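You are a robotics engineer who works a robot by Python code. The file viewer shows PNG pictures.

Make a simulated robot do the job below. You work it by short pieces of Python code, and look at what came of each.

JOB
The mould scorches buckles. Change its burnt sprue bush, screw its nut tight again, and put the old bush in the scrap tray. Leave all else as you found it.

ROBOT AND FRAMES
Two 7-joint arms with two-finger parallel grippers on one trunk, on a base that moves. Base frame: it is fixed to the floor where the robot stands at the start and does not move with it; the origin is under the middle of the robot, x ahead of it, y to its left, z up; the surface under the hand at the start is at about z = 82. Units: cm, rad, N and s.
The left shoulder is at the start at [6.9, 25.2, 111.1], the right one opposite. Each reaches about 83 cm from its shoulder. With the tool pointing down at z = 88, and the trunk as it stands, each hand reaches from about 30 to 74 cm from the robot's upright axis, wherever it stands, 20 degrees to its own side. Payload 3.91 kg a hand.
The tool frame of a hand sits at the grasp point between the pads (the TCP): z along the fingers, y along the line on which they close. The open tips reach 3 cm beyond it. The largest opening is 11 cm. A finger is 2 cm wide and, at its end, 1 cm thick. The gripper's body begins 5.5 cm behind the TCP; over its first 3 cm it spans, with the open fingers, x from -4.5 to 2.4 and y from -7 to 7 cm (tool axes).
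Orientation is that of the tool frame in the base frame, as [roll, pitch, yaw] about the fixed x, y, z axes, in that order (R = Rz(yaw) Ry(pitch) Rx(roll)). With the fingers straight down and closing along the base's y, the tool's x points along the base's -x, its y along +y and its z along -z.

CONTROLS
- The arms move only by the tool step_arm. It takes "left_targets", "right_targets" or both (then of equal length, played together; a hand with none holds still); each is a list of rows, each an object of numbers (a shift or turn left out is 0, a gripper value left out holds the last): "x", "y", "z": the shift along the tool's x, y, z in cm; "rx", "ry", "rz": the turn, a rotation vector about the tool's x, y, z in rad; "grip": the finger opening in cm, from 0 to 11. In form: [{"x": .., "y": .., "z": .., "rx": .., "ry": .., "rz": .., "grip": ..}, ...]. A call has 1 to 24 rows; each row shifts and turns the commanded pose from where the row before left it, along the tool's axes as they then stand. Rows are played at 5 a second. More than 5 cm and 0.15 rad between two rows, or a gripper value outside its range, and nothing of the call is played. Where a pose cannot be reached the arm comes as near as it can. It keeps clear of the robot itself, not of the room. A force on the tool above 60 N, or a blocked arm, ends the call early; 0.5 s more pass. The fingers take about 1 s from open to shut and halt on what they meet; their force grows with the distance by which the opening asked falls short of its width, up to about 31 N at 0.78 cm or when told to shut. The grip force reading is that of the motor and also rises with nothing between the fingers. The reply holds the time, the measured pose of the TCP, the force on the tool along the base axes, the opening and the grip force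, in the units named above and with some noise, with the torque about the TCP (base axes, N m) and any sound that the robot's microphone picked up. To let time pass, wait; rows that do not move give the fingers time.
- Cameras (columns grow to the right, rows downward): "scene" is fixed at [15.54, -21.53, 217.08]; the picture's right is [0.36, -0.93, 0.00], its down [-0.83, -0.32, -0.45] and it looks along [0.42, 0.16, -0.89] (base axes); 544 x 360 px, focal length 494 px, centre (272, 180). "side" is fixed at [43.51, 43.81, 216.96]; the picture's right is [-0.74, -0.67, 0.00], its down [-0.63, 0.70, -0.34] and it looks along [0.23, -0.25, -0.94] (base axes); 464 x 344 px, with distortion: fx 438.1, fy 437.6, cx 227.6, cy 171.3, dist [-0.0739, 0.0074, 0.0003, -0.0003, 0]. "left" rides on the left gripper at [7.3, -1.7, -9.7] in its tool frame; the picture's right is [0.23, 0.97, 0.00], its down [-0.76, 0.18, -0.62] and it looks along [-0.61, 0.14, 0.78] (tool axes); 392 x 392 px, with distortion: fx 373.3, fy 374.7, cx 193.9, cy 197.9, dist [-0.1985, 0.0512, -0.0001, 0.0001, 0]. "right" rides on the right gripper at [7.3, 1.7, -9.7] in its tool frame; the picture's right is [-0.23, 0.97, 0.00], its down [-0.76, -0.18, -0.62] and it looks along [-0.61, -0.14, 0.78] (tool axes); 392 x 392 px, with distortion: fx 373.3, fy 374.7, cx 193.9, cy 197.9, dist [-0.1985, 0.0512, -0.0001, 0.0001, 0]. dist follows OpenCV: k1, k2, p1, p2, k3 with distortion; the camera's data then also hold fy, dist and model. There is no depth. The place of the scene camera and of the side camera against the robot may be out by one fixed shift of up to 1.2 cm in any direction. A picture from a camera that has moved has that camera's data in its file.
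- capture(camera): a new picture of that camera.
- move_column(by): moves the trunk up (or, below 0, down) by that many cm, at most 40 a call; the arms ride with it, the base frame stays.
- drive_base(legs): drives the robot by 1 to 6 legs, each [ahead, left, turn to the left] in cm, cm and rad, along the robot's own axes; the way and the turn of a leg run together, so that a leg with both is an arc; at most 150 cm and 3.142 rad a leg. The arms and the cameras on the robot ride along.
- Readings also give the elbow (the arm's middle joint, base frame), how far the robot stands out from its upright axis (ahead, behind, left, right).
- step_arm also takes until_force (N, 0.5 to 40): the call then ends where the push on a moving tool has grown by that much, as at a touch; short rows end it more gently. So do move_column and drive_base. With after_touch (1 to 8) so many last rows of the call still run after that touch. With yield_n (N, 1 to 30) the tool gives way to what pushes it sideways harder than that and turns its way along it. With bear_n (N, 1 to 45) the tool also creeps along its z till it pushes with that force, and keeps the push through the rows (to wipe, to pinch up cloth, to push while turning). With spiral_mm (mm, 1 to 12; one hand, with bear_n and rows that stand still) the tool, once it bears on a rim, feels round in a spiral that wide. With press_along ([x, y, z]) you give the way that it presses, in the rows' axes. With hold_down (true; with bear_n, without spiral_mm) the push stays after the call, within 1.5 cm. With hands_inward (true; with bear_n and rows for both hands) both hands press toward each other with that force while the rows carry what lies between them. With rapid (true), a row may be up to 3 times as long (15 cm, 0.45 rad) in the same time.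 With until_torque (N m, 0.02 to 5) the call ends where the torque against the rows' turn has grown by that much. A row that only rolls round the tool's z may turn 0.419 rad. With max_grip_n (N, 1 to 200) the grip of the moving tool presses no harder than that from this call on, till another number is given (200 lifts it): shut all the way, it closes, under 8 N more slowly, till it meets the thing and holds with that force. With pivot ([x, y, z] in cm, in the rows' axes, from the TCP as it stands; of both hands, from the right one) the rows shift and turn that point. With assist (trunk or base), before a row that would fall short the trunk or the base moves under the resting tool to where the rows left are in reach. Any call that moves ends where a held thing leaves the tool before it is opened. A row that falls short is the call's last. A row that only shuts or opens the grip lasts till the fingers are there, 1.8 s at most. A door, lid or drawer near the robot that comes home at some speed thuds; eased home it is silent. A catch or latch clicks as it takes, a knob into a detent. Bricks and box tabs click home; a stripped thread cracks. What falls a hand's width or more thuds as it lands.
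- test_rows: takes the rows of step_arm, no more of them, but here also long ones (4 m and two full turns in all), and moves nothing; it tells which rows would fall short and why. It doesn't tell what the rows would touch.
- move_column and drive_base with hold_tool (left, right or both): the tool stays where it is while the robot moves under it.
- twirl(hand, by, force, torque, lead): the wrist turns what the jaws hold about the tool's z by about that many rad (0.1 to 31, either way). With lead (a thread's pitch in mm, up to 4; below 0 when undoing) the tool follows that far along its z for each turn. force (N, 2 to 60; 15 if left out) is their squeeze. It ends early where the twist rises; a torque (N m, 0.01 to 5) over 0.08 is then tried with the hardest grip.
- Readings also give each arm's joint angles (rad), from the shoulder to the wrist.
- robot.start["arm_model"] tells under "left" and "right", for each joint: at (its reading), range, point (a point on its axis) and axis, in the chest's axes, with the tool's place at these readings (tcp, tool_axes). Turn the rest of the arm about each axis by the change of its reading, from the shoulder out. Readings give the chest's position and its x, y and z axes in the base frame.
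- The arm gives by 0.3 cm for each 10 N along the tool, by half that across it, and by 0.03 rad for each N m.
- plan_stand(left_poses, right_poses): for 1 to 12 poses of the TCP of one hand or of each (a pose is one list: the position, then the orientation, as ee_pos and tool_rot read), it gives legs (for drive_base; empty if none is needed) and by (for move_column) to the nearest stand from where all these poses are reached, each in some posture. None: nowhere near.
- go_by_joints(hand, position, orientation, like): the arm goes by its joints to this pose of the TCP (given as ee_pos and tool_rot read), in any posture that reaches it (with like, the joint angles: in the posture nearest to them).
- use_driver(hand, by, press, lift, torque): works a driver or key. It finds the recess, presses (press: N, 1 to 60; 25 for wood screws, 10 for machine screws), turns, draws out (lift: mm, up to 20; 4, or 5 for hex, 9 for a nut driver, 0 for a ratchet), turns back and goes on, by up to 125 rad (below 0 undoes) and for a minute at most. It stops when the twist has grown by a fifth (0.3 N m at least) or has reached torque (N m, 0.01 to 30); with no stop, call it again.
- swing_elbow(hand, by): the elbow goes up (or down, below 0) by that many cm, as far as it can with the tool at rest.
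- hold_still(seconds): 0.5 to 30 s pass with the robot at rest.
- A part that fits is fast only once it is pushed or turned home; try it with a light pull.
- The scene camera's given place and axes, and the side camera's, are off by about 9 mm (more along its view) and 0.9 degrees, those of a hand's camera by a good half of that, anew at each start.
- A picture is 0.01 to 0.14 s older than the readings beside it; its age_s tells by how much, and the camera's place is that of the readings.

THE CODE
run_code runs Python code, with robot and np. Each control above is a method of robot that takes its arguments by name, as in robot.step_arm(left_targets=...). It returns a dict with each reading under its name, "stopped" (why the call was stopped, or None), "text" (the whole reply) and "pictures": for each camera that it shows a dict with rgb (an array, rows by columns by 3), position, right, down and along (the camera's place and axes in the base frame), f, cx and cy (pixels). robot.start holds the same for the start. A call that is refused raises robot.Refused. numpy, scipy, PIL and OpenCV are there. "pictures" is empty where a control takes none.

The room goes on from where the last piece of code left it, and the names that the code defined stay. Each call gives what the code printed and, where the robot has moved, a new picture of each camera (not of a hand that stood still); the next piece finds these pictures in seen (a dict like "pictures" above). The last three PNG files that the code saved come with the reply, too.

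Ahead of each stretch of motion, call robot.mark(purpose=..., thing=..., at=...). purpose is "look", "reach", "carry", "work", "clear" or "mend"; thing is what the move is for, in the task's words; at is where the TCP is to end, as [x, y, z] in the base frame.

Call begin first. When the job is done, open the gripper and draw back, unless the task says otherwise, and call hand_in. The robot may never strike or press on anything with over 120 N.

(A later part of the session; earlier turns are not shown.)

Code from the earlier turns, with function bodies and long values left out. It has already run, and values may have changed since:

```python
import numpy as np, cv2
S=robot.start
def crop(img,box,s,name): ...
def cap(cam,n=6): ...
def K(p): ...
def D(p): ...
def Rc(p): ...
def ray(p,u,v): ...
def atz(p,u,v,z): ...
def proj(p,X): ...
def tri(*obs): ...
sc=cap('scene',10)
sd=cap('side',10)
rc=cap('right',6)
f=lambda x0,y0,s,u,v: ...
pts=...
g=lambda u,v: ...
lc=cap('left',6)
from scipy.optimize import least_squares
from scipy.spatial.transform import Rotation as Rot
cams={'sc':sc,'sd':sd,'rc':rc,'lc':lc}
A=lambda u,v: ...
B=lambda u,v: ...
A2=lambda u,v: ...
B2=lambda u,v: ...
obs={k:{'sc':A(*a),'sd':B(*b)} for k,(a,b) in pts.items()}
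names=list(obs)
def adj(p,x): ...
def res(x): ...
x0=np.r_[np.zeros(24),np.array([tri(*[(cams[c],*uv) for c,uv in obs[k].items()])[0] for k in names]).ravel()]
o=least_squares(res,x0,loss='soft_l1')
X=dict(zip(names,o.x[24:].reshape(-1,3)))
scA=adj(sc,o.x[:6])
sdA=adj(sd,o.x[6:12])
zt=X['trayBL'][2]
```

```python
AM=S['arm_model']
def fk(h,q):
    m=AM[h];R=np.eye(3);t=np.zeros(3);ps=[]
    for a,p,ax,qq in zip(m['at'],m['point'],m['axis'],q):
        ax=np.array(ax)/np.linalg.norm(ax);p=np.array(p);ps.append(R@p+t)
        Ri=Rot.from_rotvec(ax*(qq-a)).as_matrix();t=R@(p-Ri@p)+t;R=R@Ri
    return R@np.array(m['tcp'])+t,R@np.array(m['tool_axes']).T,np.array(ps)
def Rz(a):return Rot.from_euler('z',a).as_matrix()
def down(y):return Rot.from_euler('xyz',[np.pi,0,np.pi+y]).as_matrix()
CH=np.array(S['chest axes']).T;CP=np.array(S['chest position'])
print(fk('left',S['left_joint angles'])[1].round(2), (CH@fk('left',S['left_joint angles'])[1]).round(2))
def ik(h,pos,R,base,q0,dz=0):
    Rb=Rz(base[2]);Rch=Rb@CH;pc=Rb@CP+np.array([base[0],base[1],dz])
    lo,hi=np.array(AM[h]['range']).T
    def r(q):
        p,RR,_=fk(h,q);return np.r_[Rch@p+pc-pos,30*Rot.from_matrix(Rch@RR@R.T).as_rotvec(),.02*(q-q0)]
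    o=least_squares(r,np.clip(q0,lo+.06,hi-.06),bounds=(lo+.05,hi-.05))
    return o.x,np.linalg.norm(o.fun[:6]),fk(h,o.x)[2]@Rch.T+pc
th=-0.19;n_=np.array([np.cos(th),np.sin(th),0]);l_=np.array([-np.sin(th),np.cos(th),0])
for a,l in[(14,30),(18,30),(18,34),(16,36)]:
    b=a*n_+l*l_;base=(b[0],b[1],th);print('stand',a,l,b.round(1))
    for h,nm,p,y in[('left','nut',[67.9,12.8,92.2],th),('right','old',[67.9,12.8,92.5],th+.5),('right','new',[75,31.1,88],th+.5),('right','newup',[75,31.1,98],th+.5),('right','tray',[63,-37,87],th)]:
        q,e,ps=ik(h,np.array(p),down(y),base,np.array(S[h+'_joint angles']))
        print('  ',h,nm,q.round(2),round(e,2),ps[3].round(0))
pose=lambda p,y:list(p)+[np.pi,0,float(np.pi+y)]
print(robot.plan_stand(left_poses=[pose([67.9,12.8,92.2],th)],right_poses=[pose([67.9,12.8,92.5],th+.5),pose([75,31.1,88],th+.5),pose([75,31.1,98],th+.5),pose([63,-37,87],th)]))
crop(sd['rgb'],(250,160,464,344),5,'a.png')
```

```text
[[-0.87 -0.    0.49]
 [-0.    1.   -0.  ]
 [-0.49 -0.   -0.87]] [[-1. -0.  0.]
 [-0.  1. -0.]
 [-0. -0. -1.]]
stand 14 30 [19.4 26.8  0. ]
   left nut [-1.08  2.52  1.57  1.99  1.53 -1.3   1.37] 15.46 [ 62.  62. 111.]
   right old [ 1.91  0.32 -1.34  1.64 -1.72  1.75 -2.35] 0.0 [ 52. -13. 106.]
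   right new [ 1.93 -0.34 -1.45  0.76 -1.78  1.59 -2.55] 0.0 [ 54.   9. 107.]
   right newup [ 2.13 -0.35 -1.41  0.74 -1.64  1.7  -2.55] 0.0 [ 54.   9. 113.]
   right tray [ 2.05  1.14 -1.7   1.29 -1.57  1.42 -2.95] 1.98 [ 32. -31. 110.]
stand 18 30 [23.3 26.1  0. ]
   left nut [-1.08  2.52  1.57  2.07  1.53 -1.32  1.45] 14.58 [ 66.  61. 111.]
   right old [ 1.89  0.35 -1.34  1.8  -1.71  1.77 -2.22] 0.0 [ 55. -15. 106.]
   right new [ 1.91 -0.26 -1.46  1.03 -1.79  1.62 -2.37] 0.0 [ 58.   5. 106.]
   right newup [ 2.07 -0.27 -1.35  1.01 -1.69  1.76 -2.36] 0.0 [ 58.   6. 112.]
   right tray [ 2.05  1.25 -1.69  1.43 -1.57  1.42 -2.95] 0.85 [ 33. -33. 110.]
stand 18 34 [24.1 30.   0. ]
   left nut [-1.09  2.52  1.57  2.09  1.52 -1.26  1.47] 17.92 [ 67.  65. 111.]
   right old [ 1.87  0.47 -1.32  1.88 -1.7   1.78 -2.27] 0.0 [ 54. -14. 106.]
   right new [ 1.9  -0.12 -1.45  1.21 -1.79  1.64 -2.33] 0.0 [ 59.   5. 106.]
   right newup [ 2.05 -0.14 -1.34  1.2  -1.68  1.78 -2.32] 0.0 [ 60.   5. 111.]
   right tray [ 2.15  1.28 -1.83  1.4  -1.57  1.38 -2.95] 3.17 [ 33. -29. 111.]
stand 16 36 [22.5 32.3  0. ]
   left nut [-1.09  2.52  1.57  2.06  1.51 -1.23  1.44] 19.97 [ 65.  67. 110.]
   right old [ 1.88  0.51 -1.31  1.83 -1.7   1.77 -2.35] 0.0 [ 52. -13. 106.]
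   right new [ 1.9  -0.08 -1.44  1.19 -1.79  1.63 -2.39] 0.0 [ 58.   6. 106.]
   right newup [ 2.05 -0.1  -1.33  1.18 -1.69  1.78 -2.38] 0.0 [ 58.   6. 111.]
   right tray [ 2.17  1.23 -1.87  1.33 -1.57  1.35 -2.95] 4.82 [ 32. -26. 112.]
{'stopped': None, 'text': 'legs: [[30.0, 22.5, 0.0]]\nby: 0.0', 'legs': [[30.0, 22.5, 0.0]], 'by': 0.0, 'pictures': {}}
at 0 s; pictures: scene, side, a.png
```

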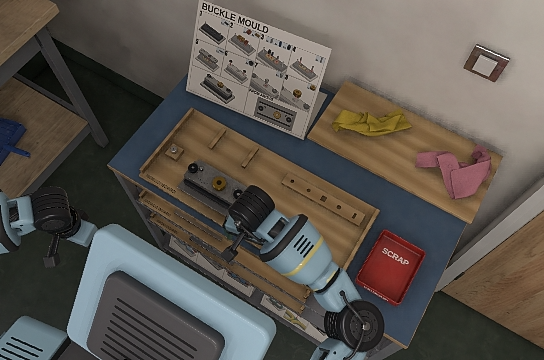

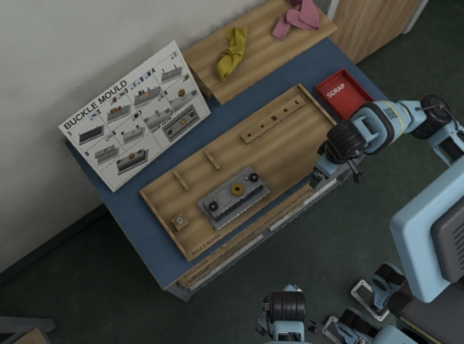

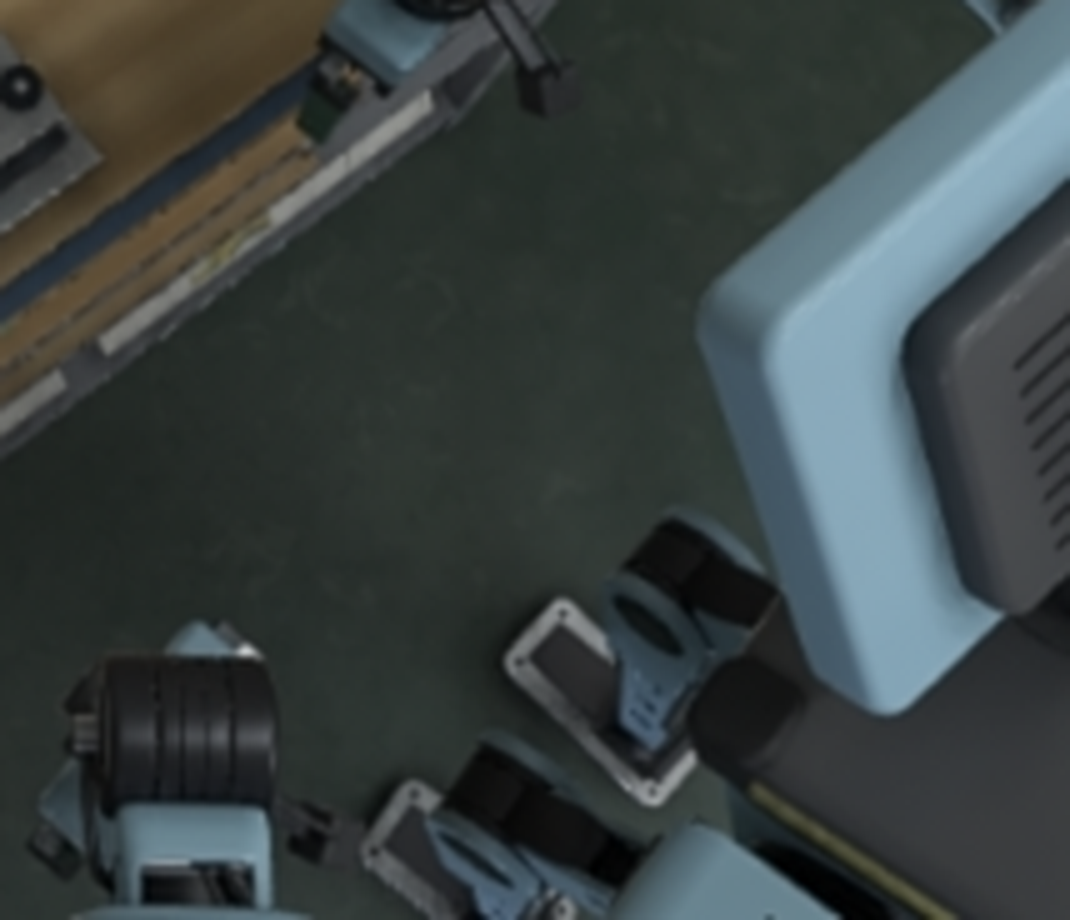

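```python
qLm=np.array([2.0,0.4,1.2,1.6,1.6,-1.8,1.9])
for a,l in[(18,24),(18,28),(22,24),(22,28),(25,28)]:
    b=a*n_+l*l_;base=(b[0],b[1],th);print('stand',a,l,b.round(1))
    for h,nm,p,y in[('left','nut',[67.9,12.8,92.2],th),('right','old',[67.9,12.8,92.5],th+.5),('right','new',[75,31.1,88],th+.5),('right','newup',[75,31.1,98],th+.5),('right','tray',[63,-37,87],th-.3)]:
        q,e,ps=ik(h,np.array(p),down(y),base,qLm if h=='left' else np.array(S[h+'_joint angles']))
        print('  ',h,nm,q.round(2),round(e,2),ps[3].round(0),ps[5].round(0))
def Rof(r,h):return Rot.from_euler('xyz',r[h+'_tool_rot']).as_matrix()
def rows_to(p0,R0,way,step=3.0,ang=.12):
    # way: list of (pos,R,grip or None[,step])
    rows=[];p=np.array(p0,float);R=R0.copy()
    for w in way:
        P1=np.array(w[0],float);R1=w[1];st=w[3] if len(w)>3 else step
        rv=Rot.from_matrix(R.T@R1).as_rotvec();n=max(1,int(np.ceil(max(np.linalg.norm(P1-p)/st,np.linalg.norm(rv)/ang)-1e-6)))
        dp=(P1-p)/n
        for i in range(n):
            d=R.T@dp;row=dict(x=float(d[0]),y=float(d[1]),z=float(d[2]),rx=float(rv[0]/n),ry=float(rv[1]/n),rz=float(rv[2]/n))
            if w[2] is not None:row['grip']=float(w[2])
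            rows.append(row);R=R@Rot.from_rotvec(rv/n).as_matrix();p=p+dp
    return rows
# nut position relative to a stand (22,26), expressed for the robot as it stands now
b=22*n_+26*l_
rel=Rz(-th)@(np.array([67.9,12.8,92.2])-b);print(rel)
print(robot.test_rows(left_targets=rows_to(S['left_ee_pos'],Rof(S,'left'),[(rel+[0,0,9],down(0),None),(rel,down(0),None)]))['text'])
```

```text
stand 18 24 [22.2 20.2  0. ]
   left nut [ 1.71  0.2  -1.14  1.74  1.25 -1.96  1.39] 0.0 [ 65.  42. 100.] [ 68.  13. 111.]
   right old [ 1.91  0.18 -1.36  1.67 -1.72  1.76 -2.19] 0.0 [ 56. -15. 106.] [ 68.  13. 111.]
   right new [ 1.98 -0.35 -1.57  0.93 -1.67  1.49 -2.36] 2.77 [ 56.   2. 108.] [ 73.  28. 107.]
   right newup [ 2.21 -0.35 -1.57  0.93 -1.44  1.56 -2.36] 2.84 [ 56.   2. 115.] [ 73.  28. 117.]
   right tray [ 1.77  1.21 -1.31  1.55 -1.68  1.53 -2.52] 0.0 [ 32. -38. 107.] [ 63. -37. 106.]
stand 18 28 [23.  24.1  0. ]
   left nut [ 1.72  0.09 -1.15  1.64  1.21 -1.96  1.4 ] 0.0 [ 66.  42. 101.] [ 68.  13. 111.]
   right old [ 1.9   0.3  -1.35  1.76 -1.71  1.77 -2.21] 0.0 [ 55. -15. 106.] [ 68.  13. 111.]
   right new [ 1.92 -0.34 -1.46  0.91 -1.79  1.6  -2.4 ] 0.0 [ 57.   6. 107.] [ 75.  31. 107.]
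   right newup [ 2.09 -0.35 -1.35  0.9  -1.7   1.74 -2.4 ] 0.0 [ 57.   6. 112.] [ 75.  31. 117.]
   right tray [ 1.77  1.23 -1.31  1.45 -1.67  1.53 -2.64] 0.0 [ 32. -34. 108.] [ 63. -37. 106.]
stand 22 24 [26.1 19.4  0. ]
   left nut [ 1.71  0.23 -1.18  1.88  1.3  -1.96  1.53] 0.0 [ 69.  42. 100.] [ 68.  13. 111.]
   right old [ 1.89  0.2  -1.36  1.81 -1.71  1.78 -2.06] 0.0 [ 60. -16. 106.] [ 68.  13. 111.]
   right new [ 1.97 -0.35 -1.57  1.04 -1.68  1.52 -2.25] 1.68 [ 60.   2. 108.] [ 74.  29. 107.]
   right newup [ 2.23 -0.35 -1.57  1.04 -1.43  1.57 -2.25] 1.74 [ 60.   2. 116.] [ 74.  29. 117.]
   right tray [ 1.77  1.33 -1.36  1.71 -1.65  1.5  -2.47] 0.0 [ 32. -40. 108.] [ 63. -37. 106.]
stand 22 28 [26.9 23.3  0. ]
   left nut [ 1.72  0.11 -1.19  1.78  1.27 -1.96  1.54] 0.0 [ 70.  42. 100.] [ 68.  13. 111.]
   right old [ 1.88  0.31 -1.35  1.91 -1.7   1.79 -2.08] 0.0 [ 59. -16. 105.] [ 68.  13. 111.]
   right new [ 1.9  -0.28 -1.47  1.13 -1.79  1.63 -2.24] 0.0 [ 61.   3. 106.] [ 75.  31. 107.]
   right newup [ 2.06 -0.3  -1.35  1.12 -1.68  1.77 -2.24] 0.0 [ 62.   4. 111.] [ 75.  31. 117.]
   right tray [ 1.77  1.36 -1.36  1.61 -1.64  1.49 -2.59] 0.0 [ 32. -36. 109.] [ 63. -37. 106.]
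stand 25 28 [29.8 22.8  0. ]
   left nut [ 1.72  0.12 -1.22  1.88  1.3  -1.96  1.65] 0.0 [ 73.  41. 100.] [ 68.  13. 111.]
   right old [ 1.87  0.32 -1.35  2.01 -1.69  1.8  -1.98] 0.0 [ 62. -17. 105.] [ 68.  13. 111.]
   right new [ 1.88 -0.26 -1.48  1.26 -1.79  1.65 -2.14] 0.0 [ 64.   2. 105.] [ 75.  31. 107.]
   right newup [ 2.05 -0.28 -1.35  1.25 -1.67  1.78 -2.13] 0.0 [ 65.   3. 111.] [ 75.  31. 117.]
   right tray [ 1.79  1.45 -1.41  1.73 -1.62  1.46 -2.56] 0.0 [ 32. -37. 110.] [ 63. -37. 106.]
[42.26069371 -0.60682682 92.2       ]
left hand would fall short: row 9, 10, 11, 12 (row 9: joint 2 at its end (1 is at the shoulder); short by 2.8 cm and 0.0 rad; another posture of the arm reaches the last pose; with assist the robot looks for a place from which the rows are in reach)
at 0 s; pictures: scene, side
```

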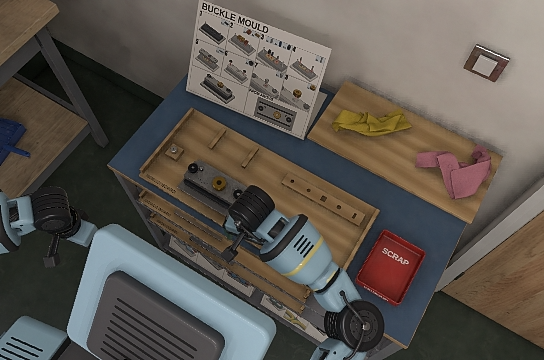

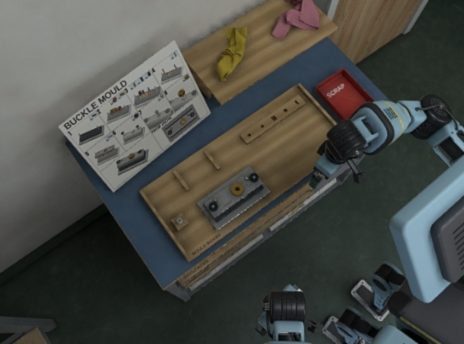

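```python
for a,l,hd in[(21,29,th),(21,32,th),(21,28,-.1),(21,26,0),(19,29,-.1)]:
    b=a*n_+l*l_
    rel=lambda p:Rz(-hd)@(np.array(p)-b)
    y=th+.5-hd
    way=[(rel([67.9,12.8,99]),down(y),None,15),(rel([67.9,12.8,92.5]),down(y),None,15),(rel([67.9,12.8,99]),down(y),None,15),(rel([63,-37,96]),down(th-.3-hd),None,60),(rel([63,-37,86]),down(th-.3-hd),None,15),(rel([63,-37,99]),down(th-.3-hd),None,15),(rel([75,31.1,99]),down(y),None,25),(rel([75,31.1,88]),down(y),None,15)]
    rows=rows_to(S['right_ee_pos'],Rof(S,'right'),way,ang=1)
    print(a,l,hd,len(rows),robot.test_rows(right_targets=rows)['text'])
print('knee',atz(sdA,396,304,45).round(0),'toe',atz(sdA,351,292,2).round(0),'other table',atz(scA,61,3,80).round(0),atz(scA,103,143,0).round(0),atz(scA,0,65,80).round(0))
print('sheet',atz(scA,186,90,82)@np.c_[n_,l_],atz(scA,304,139,82)@np.c_[n_,l_],tri((scA,331,49),(sdA,174.5,40)))
```

```text
21 29 -0.19 10 right hand would fall short: row 9 (row 9: the arm would meet the robot's body; short by 0.3 cm and 0.0 rad; another posture of the arm reaches the last pose; with assist the robot looks for a place from which the rows are in reach)
21 32 -0.19 10 every row is in reach
21 28 -0.1 10 every row is in reach
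21 26 0 10 every row is in reach
19 29 -0.1 10 every row is in reach
knee [ 1. -5. 45.] toe [10. -7.  2.] other table [119.  99.  80.] [105. 101.   0.] [ 86. 103.  80.]
sheet [89.54288384 56.71551615] [93.98082189 14.26032163] (array([109.13,  -4.73, 108.73]), [0.12, 0.12])
at 0 s; pictures: scene, side
```

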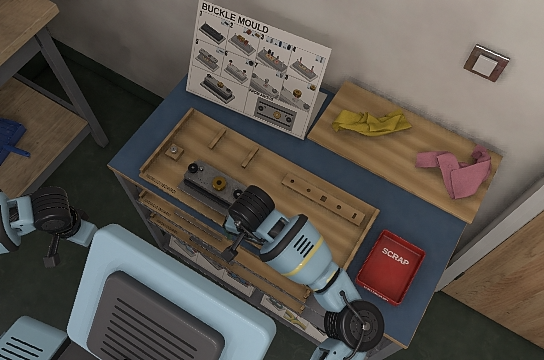

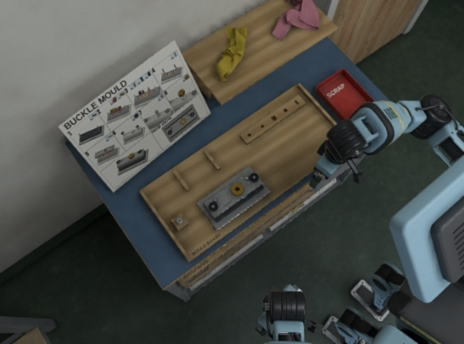

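```python
YR=th+np.pi/2; YL=th-np.pi/2
last=S
def show(r,hs=('left','right')):
    global last
    last=r
    print('stopped:',r['stopped'],'t',r['time_s'])
    print(r['text'])
rows=rows_to(S['right_ee_pos'],Rof(S,'right'),[([36,-26,108],down(YR),None)],step=3,ang=.13)
print(len(rows),robot.test_rows(right_targets=rows)['text'])
robot.mark(purpose='reach',thing='mould',at=[61.5,-4.4,108])
r=robot.step_arm(right_targets=rows);print(r['stopped'],r['right_ee_pos'],r['right_joint angles'])
if r['stopped'] is None:
    r=robot.drive_base(legs=[[25.5,21.8,0]]);show(r)
```

```text
11 right hand would fall short: row 10, 11 (row 10: joint 6, 7 at its end (1 is at the shoulder); short by 0.5 cm and 0.017 rad; another posture of the arm reaches the last pose; with assist the robot looks for a place from which the rows are in reach)
None [37.54, -23.77, 107.7] [2.079, 0.918, -1.021, 2.206, -1.223, 2.002, -3.014]
stopped: None t 5.2
time_s: 5.2
left_ee_pos: [62.28, 55.02, 103.74]
left_tool_rot: [3.141, 0.001, -3.131]
left_force: [0.1, -0.1, 0.2]
left_moment: [-0.03, 0.01, -0.02]
left_opening: 10.98
left_grasp_force: 0.0
left_joint angles: [0.105, 2.023, 0.62, 2.239, 2.005, -1.452, 0.867]
left_elbow: [40.0, 76.65, 125.01]
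right_ee_pos: [63.01, -1.6, 107.77]
right_tool_rot: [-3.137, 0.003, -1.899]
right_force: [-0.2, 0.0, -0.4]
right_moment: [-0.02, -0.06, 0.0]
right_opening: 11.03
right_grasp_force: 0.0
right_joint angles: [2.08, 0.918, -1.023, 2.206, -1.222, 2.004, -3.011]
right_elbow: [54.89, -27.84, 112.83]
trunk travel left (down, up): [-37.6, 13.8]
robot x, y, heading: [25.47, 21.94, 0.008]
stands out: [44.4, 30.0, 62.2, 57.6]
chest position: [30.57, 21.98, 112.1]
chest axes: [[0.8761, 0.0076, -0.4821], [-0.0084, 1.0, 0.0006], [0.4821, 0.0035, 0.8761]]
at 5 s; pictures: scene, right, left, side
```

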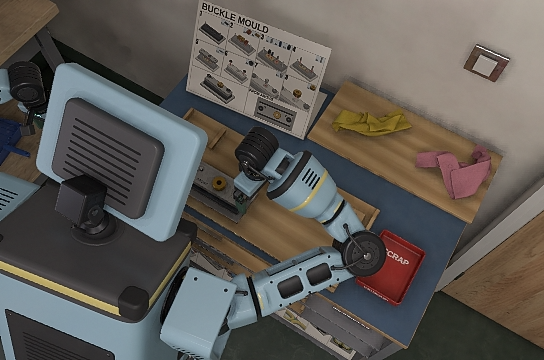

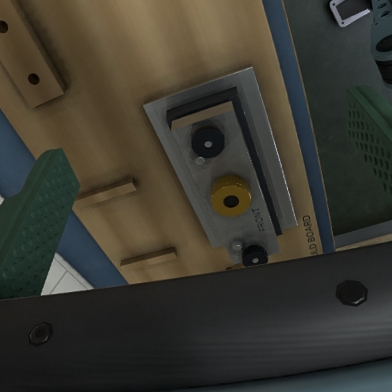

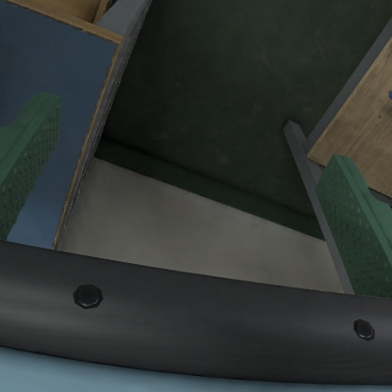

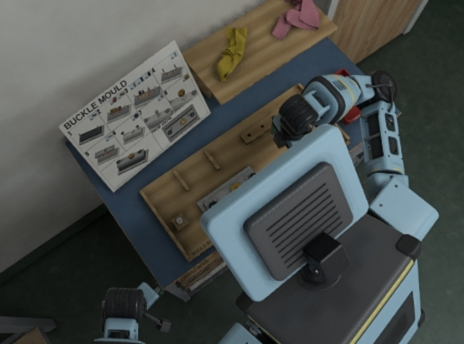

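```python
rc2=cap('right',8)
crop(rc2['rgb'],(130,55,310,280),6,'a.png')
print({k:v for k,v in rc2.items() if k!='rgb'})
```

```text
{'position': array([ 58.93,  -7.92, 117.63]), 'right': array([-0.8495,  0.5275, -0.0032]), 'down': array([0.4099, 0.664 , 0.6253]), 'along': array([ 0.332 ,  0.5299, -0.7803]), 'f': 373.3, 'cx': 193.9, 'cy': 197.9, 'fy': 374.7, 'dist': array([-1.985e-01,  5.120e-02, -1.000e-04,  1.000e-04,  0.000e+00]), 'model': 'radial', 'age_s': 0.037}
at 5 s; pictures: a.png
```

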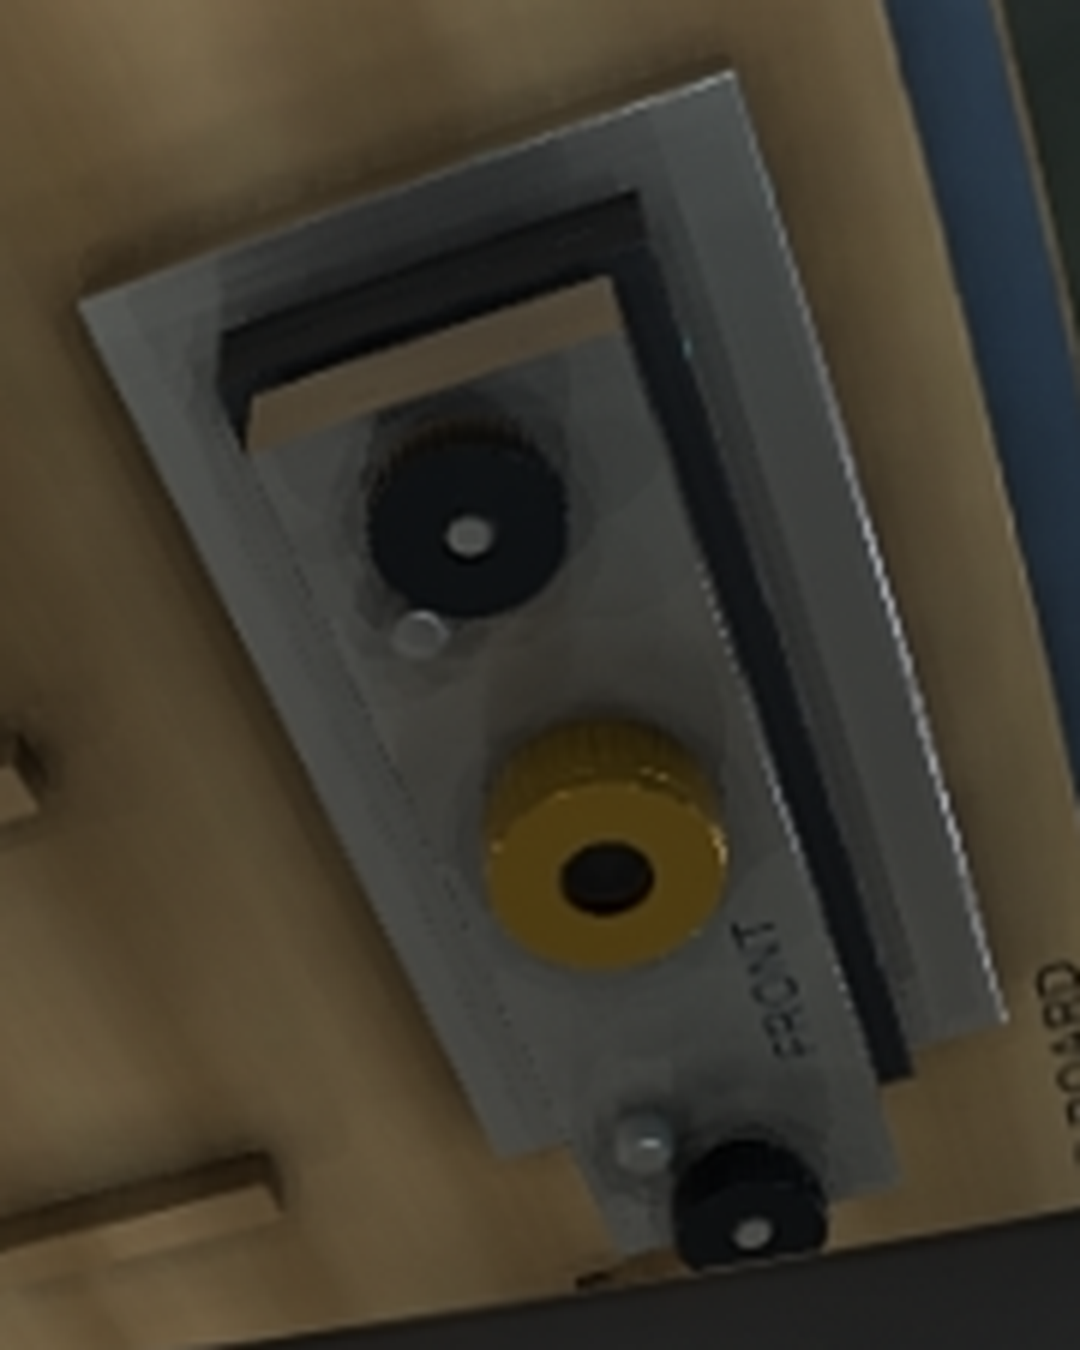

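```python
views={'sc':('scene',sc),'sd':('side',sd),'rc':('right',rc),'lc':('left',lc),'rc2':('right',rc2)}
C=lambda u,v:f(130,55,6,u,v)
for k,uv in{'nut':(607,878),'knobR':(468,537),'knobL':(752,1233),'baseFR':(735,72),'baseBR':(78,303),'baseFL':(1007,1021)}.items():obs[k]['rc2']=C(*uv)
obs['hole']['rc2']=(33.3,78.5);obs['h2']['rc2']=(3,26.5)
obs['plateFR']={'rc':g(1041,492),'rc2':C(622,328)}
obs['plateBR']={'rc':g(1004,634),'rc2':C(246,453)}
order=['scene','side','right','left']
def adjc(p,e):
    q=dict(p);R0=Rc(p).T;R=R0@Rot.from_rotvec(e[3:]).as_matrix();q['position']=np.array(p['position'])+R0@e[:3]
    q['right'],q['down'],q['along']=R.T;return q
same=[('hole','h2'),('h2','h3'),('h3','h4'),('h4','h5'),('knobL','knobR'),('baseFL','baseFR'),('baseFR','baseBR'),('trayBL','trayBR'),('plateFR','plateBR')]
def bundle():
    global X,E
    names=list(obs)
    def res(x):
        r=[];e=dict(zip(order,x[:24].reshape(4,6)))
        for c in order:
            fx=c in('scene','side');r+=list(e[c][:3]/(.8 if fx else .3))+list(e[c][3:]/(.009 if fx else .005))
        cs={k:adjc(p,e[c]) for k,(c,p) in views.items()}
        XX=dict(zip(names,x[24:].reshape(-1,3)))
        for k in names:
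            for c,uv in obs[k].items(): r+=list((proj(cs[c],XX[k])[0]-uv)/(.5 if c in('sc','sd') else .8))
        for a,b in same:r.append((XX[a][2]-XX[b][2])/.03)
        return np.array(r)
    x0=np.r_[np.zeros(24),np.array([tri(*[(views[c][1],*uv) for c,uv in obs[k].items()])[0] for k in names]).ravel()]
    o=least_squares(res,x0,loss='soft_l1');E=dict(zip(order,o.x[:24].reshape(4,6)));X=dict(zip(names,o.x[24:].reshape(-1,3)))
    print('cost',o.cost);print(o.x[:24].reshape(4,6).round(3))
    for k in X:print(k,X[k].round(2),{c:(proj(adjc(views[c][1],E[views[c][0]]),X[k])[0]-uv).round(1).tolist() for c,uv in obs[k].items()})
bundle()
q=adjc(rc2,E['right']);z=X['nut'][2]
print('nut dia',np.linalg.norm(atz(q,*C(486,870),z)-atz(q,*C(728,870),z)),'hole',np.linalg.norm(atz(q,*C(560,878),z)-atz(q,*C(654,878),z)))
print('pins',atz(q,*C(420,636),89.5),atz(q,*C(645,1145),89.5))
```

```text
cost 7.59269120181711
[[ 3.620e-01  1.870e-01  1.475e+00 -7.000e-03  1.200e-02 -1.000e-03]
 [-1.630e-01  9.300e-02 -5.810e-01  2.000e-03  1.000e-03  0.000e+00]
 [-3.590e-01  2.160e-01  1.330e-01 -4.000e-03 -1.000e-03  0.000e+00]
 [ 1.180e-01  4.000e-02 -4.000e-03 -1.000e-03  1.000e-03 -0.000e+00]]
nut [68.23 12.66 90.67] {'sc': [0.1, 0.0], 'sd': [-0.0, 0.1], 'rc2': [0.0, 0.1]}
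newbush [75.39 31.02 86.21] {'sc': [0.1, -0.1], 'sd': [0.0, 0.1]}
knobL [69.98 21.58 90.46] {'sc': [0.1, 0.1], 'sd': [-0.1, -0.0], 'rc2': [0.1, 0.0]}
knobR [67.01  6.33 90.46] {'sc': [-0.2, -0.2], 'sd': [0.0, -0.1], 'rc': [0.1, 0.0], 'rc2': [-0.0, -0.3]}
boardBL [91.56 32.68 85.06] {'sc': [-0.1, 0.1], 'sd': [-0.1, -0.2]}
boardFL [65.15 37.98 82.89] {'sc': [-0.0, 0.1], 'sd': [-0.0, -0.1], 'lc': [0.1, 0.0]}
baseFL [65.06 25.21 84.29] {'sc': [-0.1, 0.0], 'sd': [-0.1, 0.0], 'rc2': [-0.1, -0.1]}
hole [79.09 -5.64 84.24] {'sc': [0.1, 0.1], 'sd': [-0.1, -0.0], 'rc': [-0.2, 0.1], 'rc2': [0.3, 0.1]}
blockFR [73.29 29.44 84.33] {'sc': [0.1, -0.1], 'sd': [0.1, 0.2]}
h2 [ 77.98 -11.06  84.24] {'sc': [-0.0, 0.2], 'sd': [0.1, 0.0], 'rc': [0.1, -0.2], 'rc2': [-0.3, 0.2]}
h3 [ 77.08 -15.99  84.24] {'sc': [-0.0, -0.0], 'sd': [-0.1, 0.1], 'rc': [-0.1, -0.0]}
h4 [ 76.1  -20.98  84.24] {'sc': [0.0, -0.2], 'sd': [0.1, -0.0], 'rc': [0.0, -0.1]}
h5 [ 75.15 -25.97  84.24] {'sc': [-0.1, -0.2], 'sd': [0.1, -0.0], 'rc': [-0.1, -0.1]}
baseFR [61.06  4.58 84.29] {'sd': [-0.1, 0.1], 'rc': [0.2, -0.2], 'rc2': [-0.3, -0.2]}
baseBR [71.84  2.52 84.29] {'sd': [0.2, -0.0], 'rc': [-0.2, 0.6], 'rc2': [0.4, 0.2]}
trayBL [ 73.82 -35.03  84.84] {'sc': [0.1, -0.0], 'sd': [0.0, 0.1]}
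trayBR [ 71.55 -47.55  84.84] {'sc': [-0.2, 0.2], 'sd': [-0.1, -0.3]}
ribR [78.78  9.83 83.8 ] {'sc': [0.1, 0.1], 'sd': [-0.1, 0.1], 'rc': [0.1, 0.1]}
plateFR [63.91  5.33 89.  ] {'rc': [-0.0, -0.7], 'rc2': [-0.4, 0.1]}
plateBR [69.4   4.24 88.99] {'rc': [-0.1, 0.9], 'rc2': [0.5, -0.1]}
nut dia 3.7816358820807676 hole 1.4724348548223696
pins [68.7748814  7.9547148 89.5      ] [70.9818353  19.40631014 89.5       ]
at 5 s; pictures: none, as the robot has not moved
```

```python
def chest(r):return np.array(r['chest axes']).T,np.array(r['chest position'])
def ik2(h,pos,R,q0,r=None):
    Rch,pc=chest(r or last);lo,hi=np.array(AM[h]['range']).T;q0=np.array(q0,float)
    def rr(q):
        p,RR,_=fk(h,q);return np.r_[Rch@p+pc-pos,30*Rot.from_matrix(Rch@RR@R.T).as_rotvec(),.02*(q-q0)]
    o=least_squares(rr,np.clip(q0,lo+.06,hi-.06),bounds=(lo+.05,hi-.05))
    return o.x,np.linalg.norm(o.fun[:6]),fk(h,o.x)[2]@Rch.T+pc
nut=X['nut'].copy()
for z in(101,92.3):
    q,e,ps=ik2('left',np.array([nut[0],nut[1],z]),down(YL),[2.0,.3,-1.4,1.8,1.7,-1.7,0]);print(q.round(2),e,ps[3].round(0))
    if z==101:qL=q
Rch,pc=chest(last);q0=np.array(last['left_joint angles'])
for t in np.linspace(0,1,11):
    p,R,ps=fk('left',q0+(qL-q0)*t);print((Rch@p+pc).round(0),(Rch@R)[:,2].round(2),(Rch@ps[3]+pc).round(0))
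```

```text
[ 2.16 -0.05 -1.4   1.51  1.65 -1.75 -0.2 ] 1.3978439785354624e-05 [ 65.  43. 114.]
[ 2.02 -0.03 -1.51  1.55  1.52 -1.63 -0.19] 1.1606339397200952e-05 [ 65.  43. 110.]
[ 62.  55. 104.] [ 0.  0. -1.] [ 40.  76. 125.]
[ 63.  60. 103.] [ 0.06 -0.14 -0.99] [ 36.  79. 120.]
[ 64.  62. 101.] [ 0.09 -0.3  -0.95] [ 35.  80. 113.]
[66. 61. 98.] [ 0.1  -0.46 -0.88] [ 36.  80. 106.]
[68. 57. 96.] [ 0.06 -0.59 -0.81] [ 40.  78. 101.]
[71. 50. 95.] [-0.02 -0.67 -0.75] [45. 74. 97.]
[73. 42. 95.] [-0.13 -0.67 -0.73] [52. 70. 96.]
[74. 33. 97.] [-0.22 -0.6  -0.77] [58. 64. 98.]
[73. 25. 99.] [-0.26 -0.45 -0.85] [ 63.  57. 102.]
[ 70.  18. 100.] [-0.19 -0.24 -0.95] [ 65.  50. 108.]
[ 68.  13. 101.] [ 0. -0. -1.] [ 65.  43. 114.]
at 5 s; pictures: none, as the robot has not moved
```

```python
def eul(R):return [float(a) for a in Rot.from_matrix(R).as_euler('xyz')]
tgt=[float(nut[0]),float(nut[1]),102.0]
qL,e,_=ik2('left',np.array(tgt),down(YL),qL)
robot.mark(purpose='reach',thing='nut',at=tgt)
r=robot.go_by_joints(hand='left',position=tgt,orientation=eul(down(YL)),like=[float(a) for a in qL]);show(r)
lc2=cap('left',8);crop(lc2['rgb'],(0,0,392,300),3,'a.png')
```

```text
stopped: None t 11.1
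time_s: 11.1
left_ee_pos: [68.6, 22.61, 101.48]
left_tool_rot: [2.994, 0.557, 1.454]
left_force: [0.4, 0.0, -0.2]
left_moment: [0.01, -0.05, -0.02]
left_opening: 10.98
left_grasp_force: 0.0
left_joint angles: [-0.745, 2.58, 1.4, 2.053, 1.798, -0.878, -0.195]
left_elbow: [60.15, 62.75, 120.21]
right_ee_pos: [63.23, -1.47, 107.75]
right_tool_rot: [-3.137, 0.002, -1.899]
right_force: [-0.5, -0.1, 0.7]
right_moment: [0.01, 0.01, 0.02]
right_opening: 11.03
right_grasp_force: 0.0
right_joint angles: [2.07, 0.918, -1.019, 2.208, -1.227, 2.004, -3.012]
right_elbow: [54.89, -27.84, 112.83]
trunk travel left (down, up): [-37.8, 13.6]
robot x, y, heading: [25.52, 21.97, 0.008]
stands out: [50.2, 29.9, 47.0, 57.5]
chest position: [30.52, 22.1, 112.3]
chest axes: [[0.8769, 0.0074, -0.4805], [-0.0084, 1.0, 0.0], [0.4805, 0.004, 0.877]]
at 11 s; pictures: scene, left, side, a.png
```

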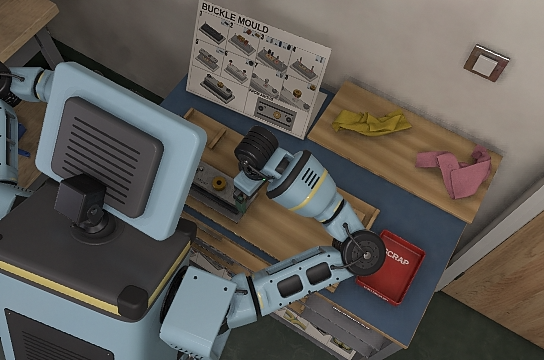

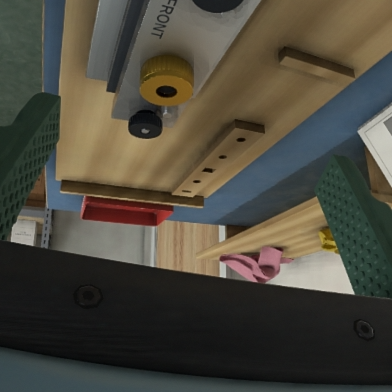

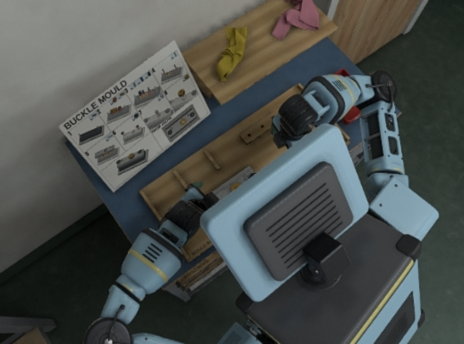

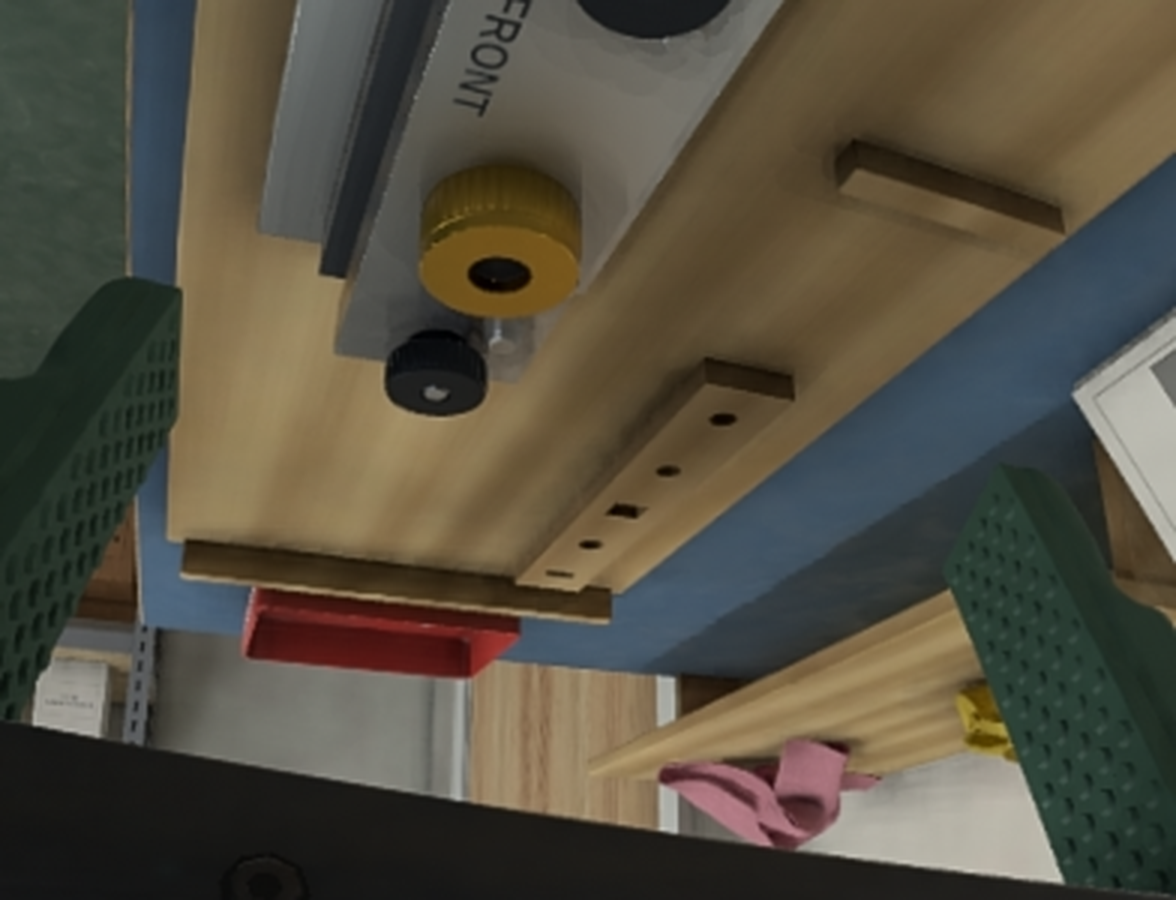

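```python
views['lc2']=('left',lc2)
for k,uv in{'nut':(499,274),'knobR':(435,393),'hole':(722,419),'h2':(668,470),'h3':(624,511),'h4':(590,544),'h5':(559,574),'baseFR':(260,234),'plateFR':(334,353),'plateBR':(520,382)}.items():obs[k]['lc2']=g(*uv)
bundle()
print(robot.test_rows(left_targets=[dict(x=0)])['text'])
print(robot.test_rows(right_targets=[dict(x=0)])['text'])
print(robot.test_rows(left_targets=[dict(z=1)])['text'])
print(robot.test_rows(left_targets=[dict(z=-1)])['text'])
print(robot.test_rows(right_targets=[dict(rz=-.1)])['text'])
```

```text
cost 12.635666232154435
[[ 5.110e-01  2.660e-01  1.586e+00 -7.000e-03  1.200e-02  5.000e-03]
 [-1.580e-01 -2.900e-02 -3.310e-01  2.000e-03  1.000e-03  5.000e-03]
 [-4.440e-01  1.480e-01  2.000e-01 -2.000e-03 -2.000e-03  5.000e-03]
 [-9.200e-02 -5.000e-03 -6.530e-01 -4.000e-03  4.000e-03 -0.000e+00]]
nut [68.27 12.56 90.59] {'sc': [0.2, 0.0], 'sd': [0.0, 0.0], 'rc2': [0.2, 0.0], 'lc2': [0.1, -0.0]}
newbush [75.49 30.89 86.21] {'sc': [0.1, -0.1], 'sd': [0.0, 0.1]}
knobL [70.07 21.47 90.39] {'sc': [0.1, 0.1], 'sd': [-0.1, -0.1], 'rc2': [0.1, 0.1]}
knobR [67.01  6.23 90.39] {'sc': [-0.2, -0.2], 'sd': [0.1, -0.2], 'rc': [0.1, 0.2], 'rc2': [0.2, -0.4], 'lc2': [0.1, -0.1]}
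boardBL [91.65 32.47 85.05] {'sc': [-0.1, 0.1], 'sd': [-0.1, -0.2]}
boardFL [65.26 37.88 83.1 ] {'sc': [-0.1, -0.1], 'sd': [0.1, -0.2], 'lc': [0.0, -0.1]}
baseFL [65.17 25.17 84.15] {'sc': [-0.0, 0.1], 'sd': [-0.2, 0.1], 'rc2': [-0.2, -0.2]}
hole [79.04 -5.77 84.1 ] {'sc': [0.2, 0.1], 'sd': [-0.2, -0.0], 'rc': [-0.3, 0.1], 'rc2': [0.4, -0.0], 'lc2': [0.2, 0.0]}
blockFR [73.39 29.32 84.32] {'sc': [0.1, -0.1], 'sd': [0.1, 0.2]}
h2 [ 77.92 -11.17  84.09] {'sc': [0.0, 0.1], 'sd': [0.1, -0.0], 'rc': [0.2, -0.1], 'rc2': [-0.1, 0.1], 'lc2': [-0.1, 0.3]}
h3 [ 76.93 -16.1   84.1 ] {'sc': [-0.0, 0.1], 'sd': [0.0, 0.1], 'rc': [-0.3, -0.2], 'lc2': [0.6, -0.1]}
h4 [ 75.95 -21.08  84.09] {'sc': [-0.0, -0.1], 'sd': [0.1, 0.0], 'rc': [0.0, -0.2], 'lc2': [0.1, 0.3]}
h5 [ 74.97 -26.05  84.09] {'sc': [-0.1, -0.2], 'sd': [0.2, 0.0], 'rc': [-0.1, -0.2], 'lc2': [0.2, 0.2]}
baseFR [61.1   4.54 84.15] {'sd': [-0.2, 0.0], 'rc': [0.2, 0.1], 'rc2': [-0.6, -0.2], 'lc2': [-0.6, -0.1]}
baseBR [71.85  2.43 84.14] {'sd': [0.1, -0.0], 'rc': [-0.3, 0.6], 'rc2': [0.5, 0.2]}
trayBL [ 73.62 -35.12  84.63] {'sc': [0.1, -0.0], 'sd': [-0.0, 0.1]}
trayBR [ 71.28 -47.62  84.63] {'sc': [-0.2, 0.1], 'sd': [-0.1, -0.3]}
ribR [78.79  9.71 83.71] {'sc': [0.1, 0.1], 'sd': [-0.1, 0.1], 'rc': [0.1, 0.1]}
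plateFR [63.97  5.31 88.75] {'rc': [0.0, -1.1], 'rc2': [-0.7, 0.0], 'lc2': [0.1, -0.3]}
plateBR [69.53  4.21 88.74] {'rc': [0.1, 0.8], 'rc2': [-0.0, 0.2], 'lc2': [-0.8, 0.2]}
every row is in reach
every row is in reach
left hand would fall short: row 1 (row 1: joint 2 at its end (1 is at the shoulder); short by 1.0 cm and 0.0 rad; another posture of the arm reaches the last pose; with assist the robot looks for a place from which the rows are in reach)
every row is in reach
right hand would fall short: row 1 (row 1: joint 6, 7 at its end (1 is at the shoulder); short by 0.1 cm and 0.087 rad; another posture of the arm reaches the last pose; with assist the robot looks for a place from which the rows are in reach)
at 11 s; pictures: scene, side
```

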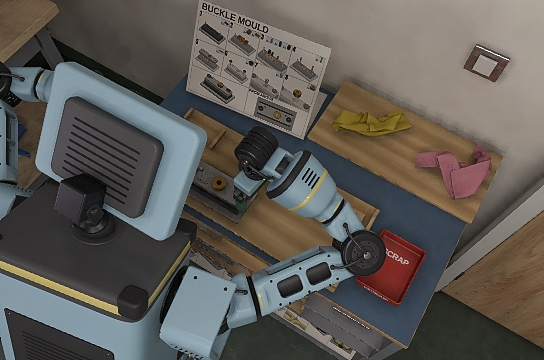

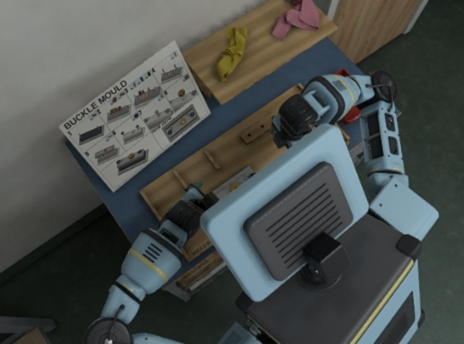

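```python
nut=X['nut'].copy();YN=-0.97
def path(h,way,n=None,r=None,**k):
    r=r or last
    return rows_to(r[h+'_ee_pos'],Rof(r,h),way,**k)
rR=path('right',[([nut[0],nut[1],98.5],down(YN),6.0)],ang=.14)
rL=path('left',[([60,56,106],down(-.7),None)],step=2.9)
print(len(rR),len(rL))
rL+= [dict(x=0.)]*(len(rR)-len(rL))
t=robot.test_rows(left_targets=rL,right_targets=rR)['text'];print(t)
if t.startswith('every'):
    robot.mark(purpose='reach',thing='nut',at=[nut[0],nut[1],98.5])
    r=robot.step_arm(left_targets=rL,right_targets=rR);show(r)
    rc3=cap('right',8);crop(rc3['rgb'],(50,0,350,280),4,'a.png')
```

```text
16 12
every row is in reach
stopped: None t 14.8
time_s: 14.8
left_ee_pos: [60.17, 56.19, 106.06]
left_tool_rot: [-3.138, -0.004, 2.444]
left_force: [0.6, -0.1, -0.1]
left_moment: [0.02, 0.01, 0.03]
left_opening: 10.98
left_grasp_force: 0.1
left_joint angles: [-0.267, 1.827, 1.189, 2.267, 1.977, -1.752, 0.244]
left_elbow: [40.69, 78.9, 118.19]
right_ee_pos: [68.05, 12.71, 98.69]
right_tool_rot: [-3.136, 0.002, 2.173]
right_force: [0.1, 0.2, 0.1]
right_moment: [-0.06, 0.0, -0.03]
right_opening: 6.03
right_grasp_force: 0.1
right_joint angles: [2.229, 0.543, -1.548, 2.009, -1.403, 1.613, -0.693]
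right_elbow: [62.43, -17.54, 115.68]
left joints allow a turn about the tool's z of: [3.142, -2.793]
right joints allow a turn about the tool's z of: [4.014, -2.269]
trunk travel left (down, up): [-37.8, 13.6]
robot x, y, heading: [25.52, 21.98, 0.008]
stands out: [48.5, 29.9, 63.8, 45.8]
chest position: [30.54, 22.18, 112.18]
chest axes: [[0.8757, 0.0073, -0.4829], [-0.0084, 1.0, -0.0001], [0.4829, 0.0041, 0.8757]]
at 15 s; pictures: scene, right, left, side, a.png
```

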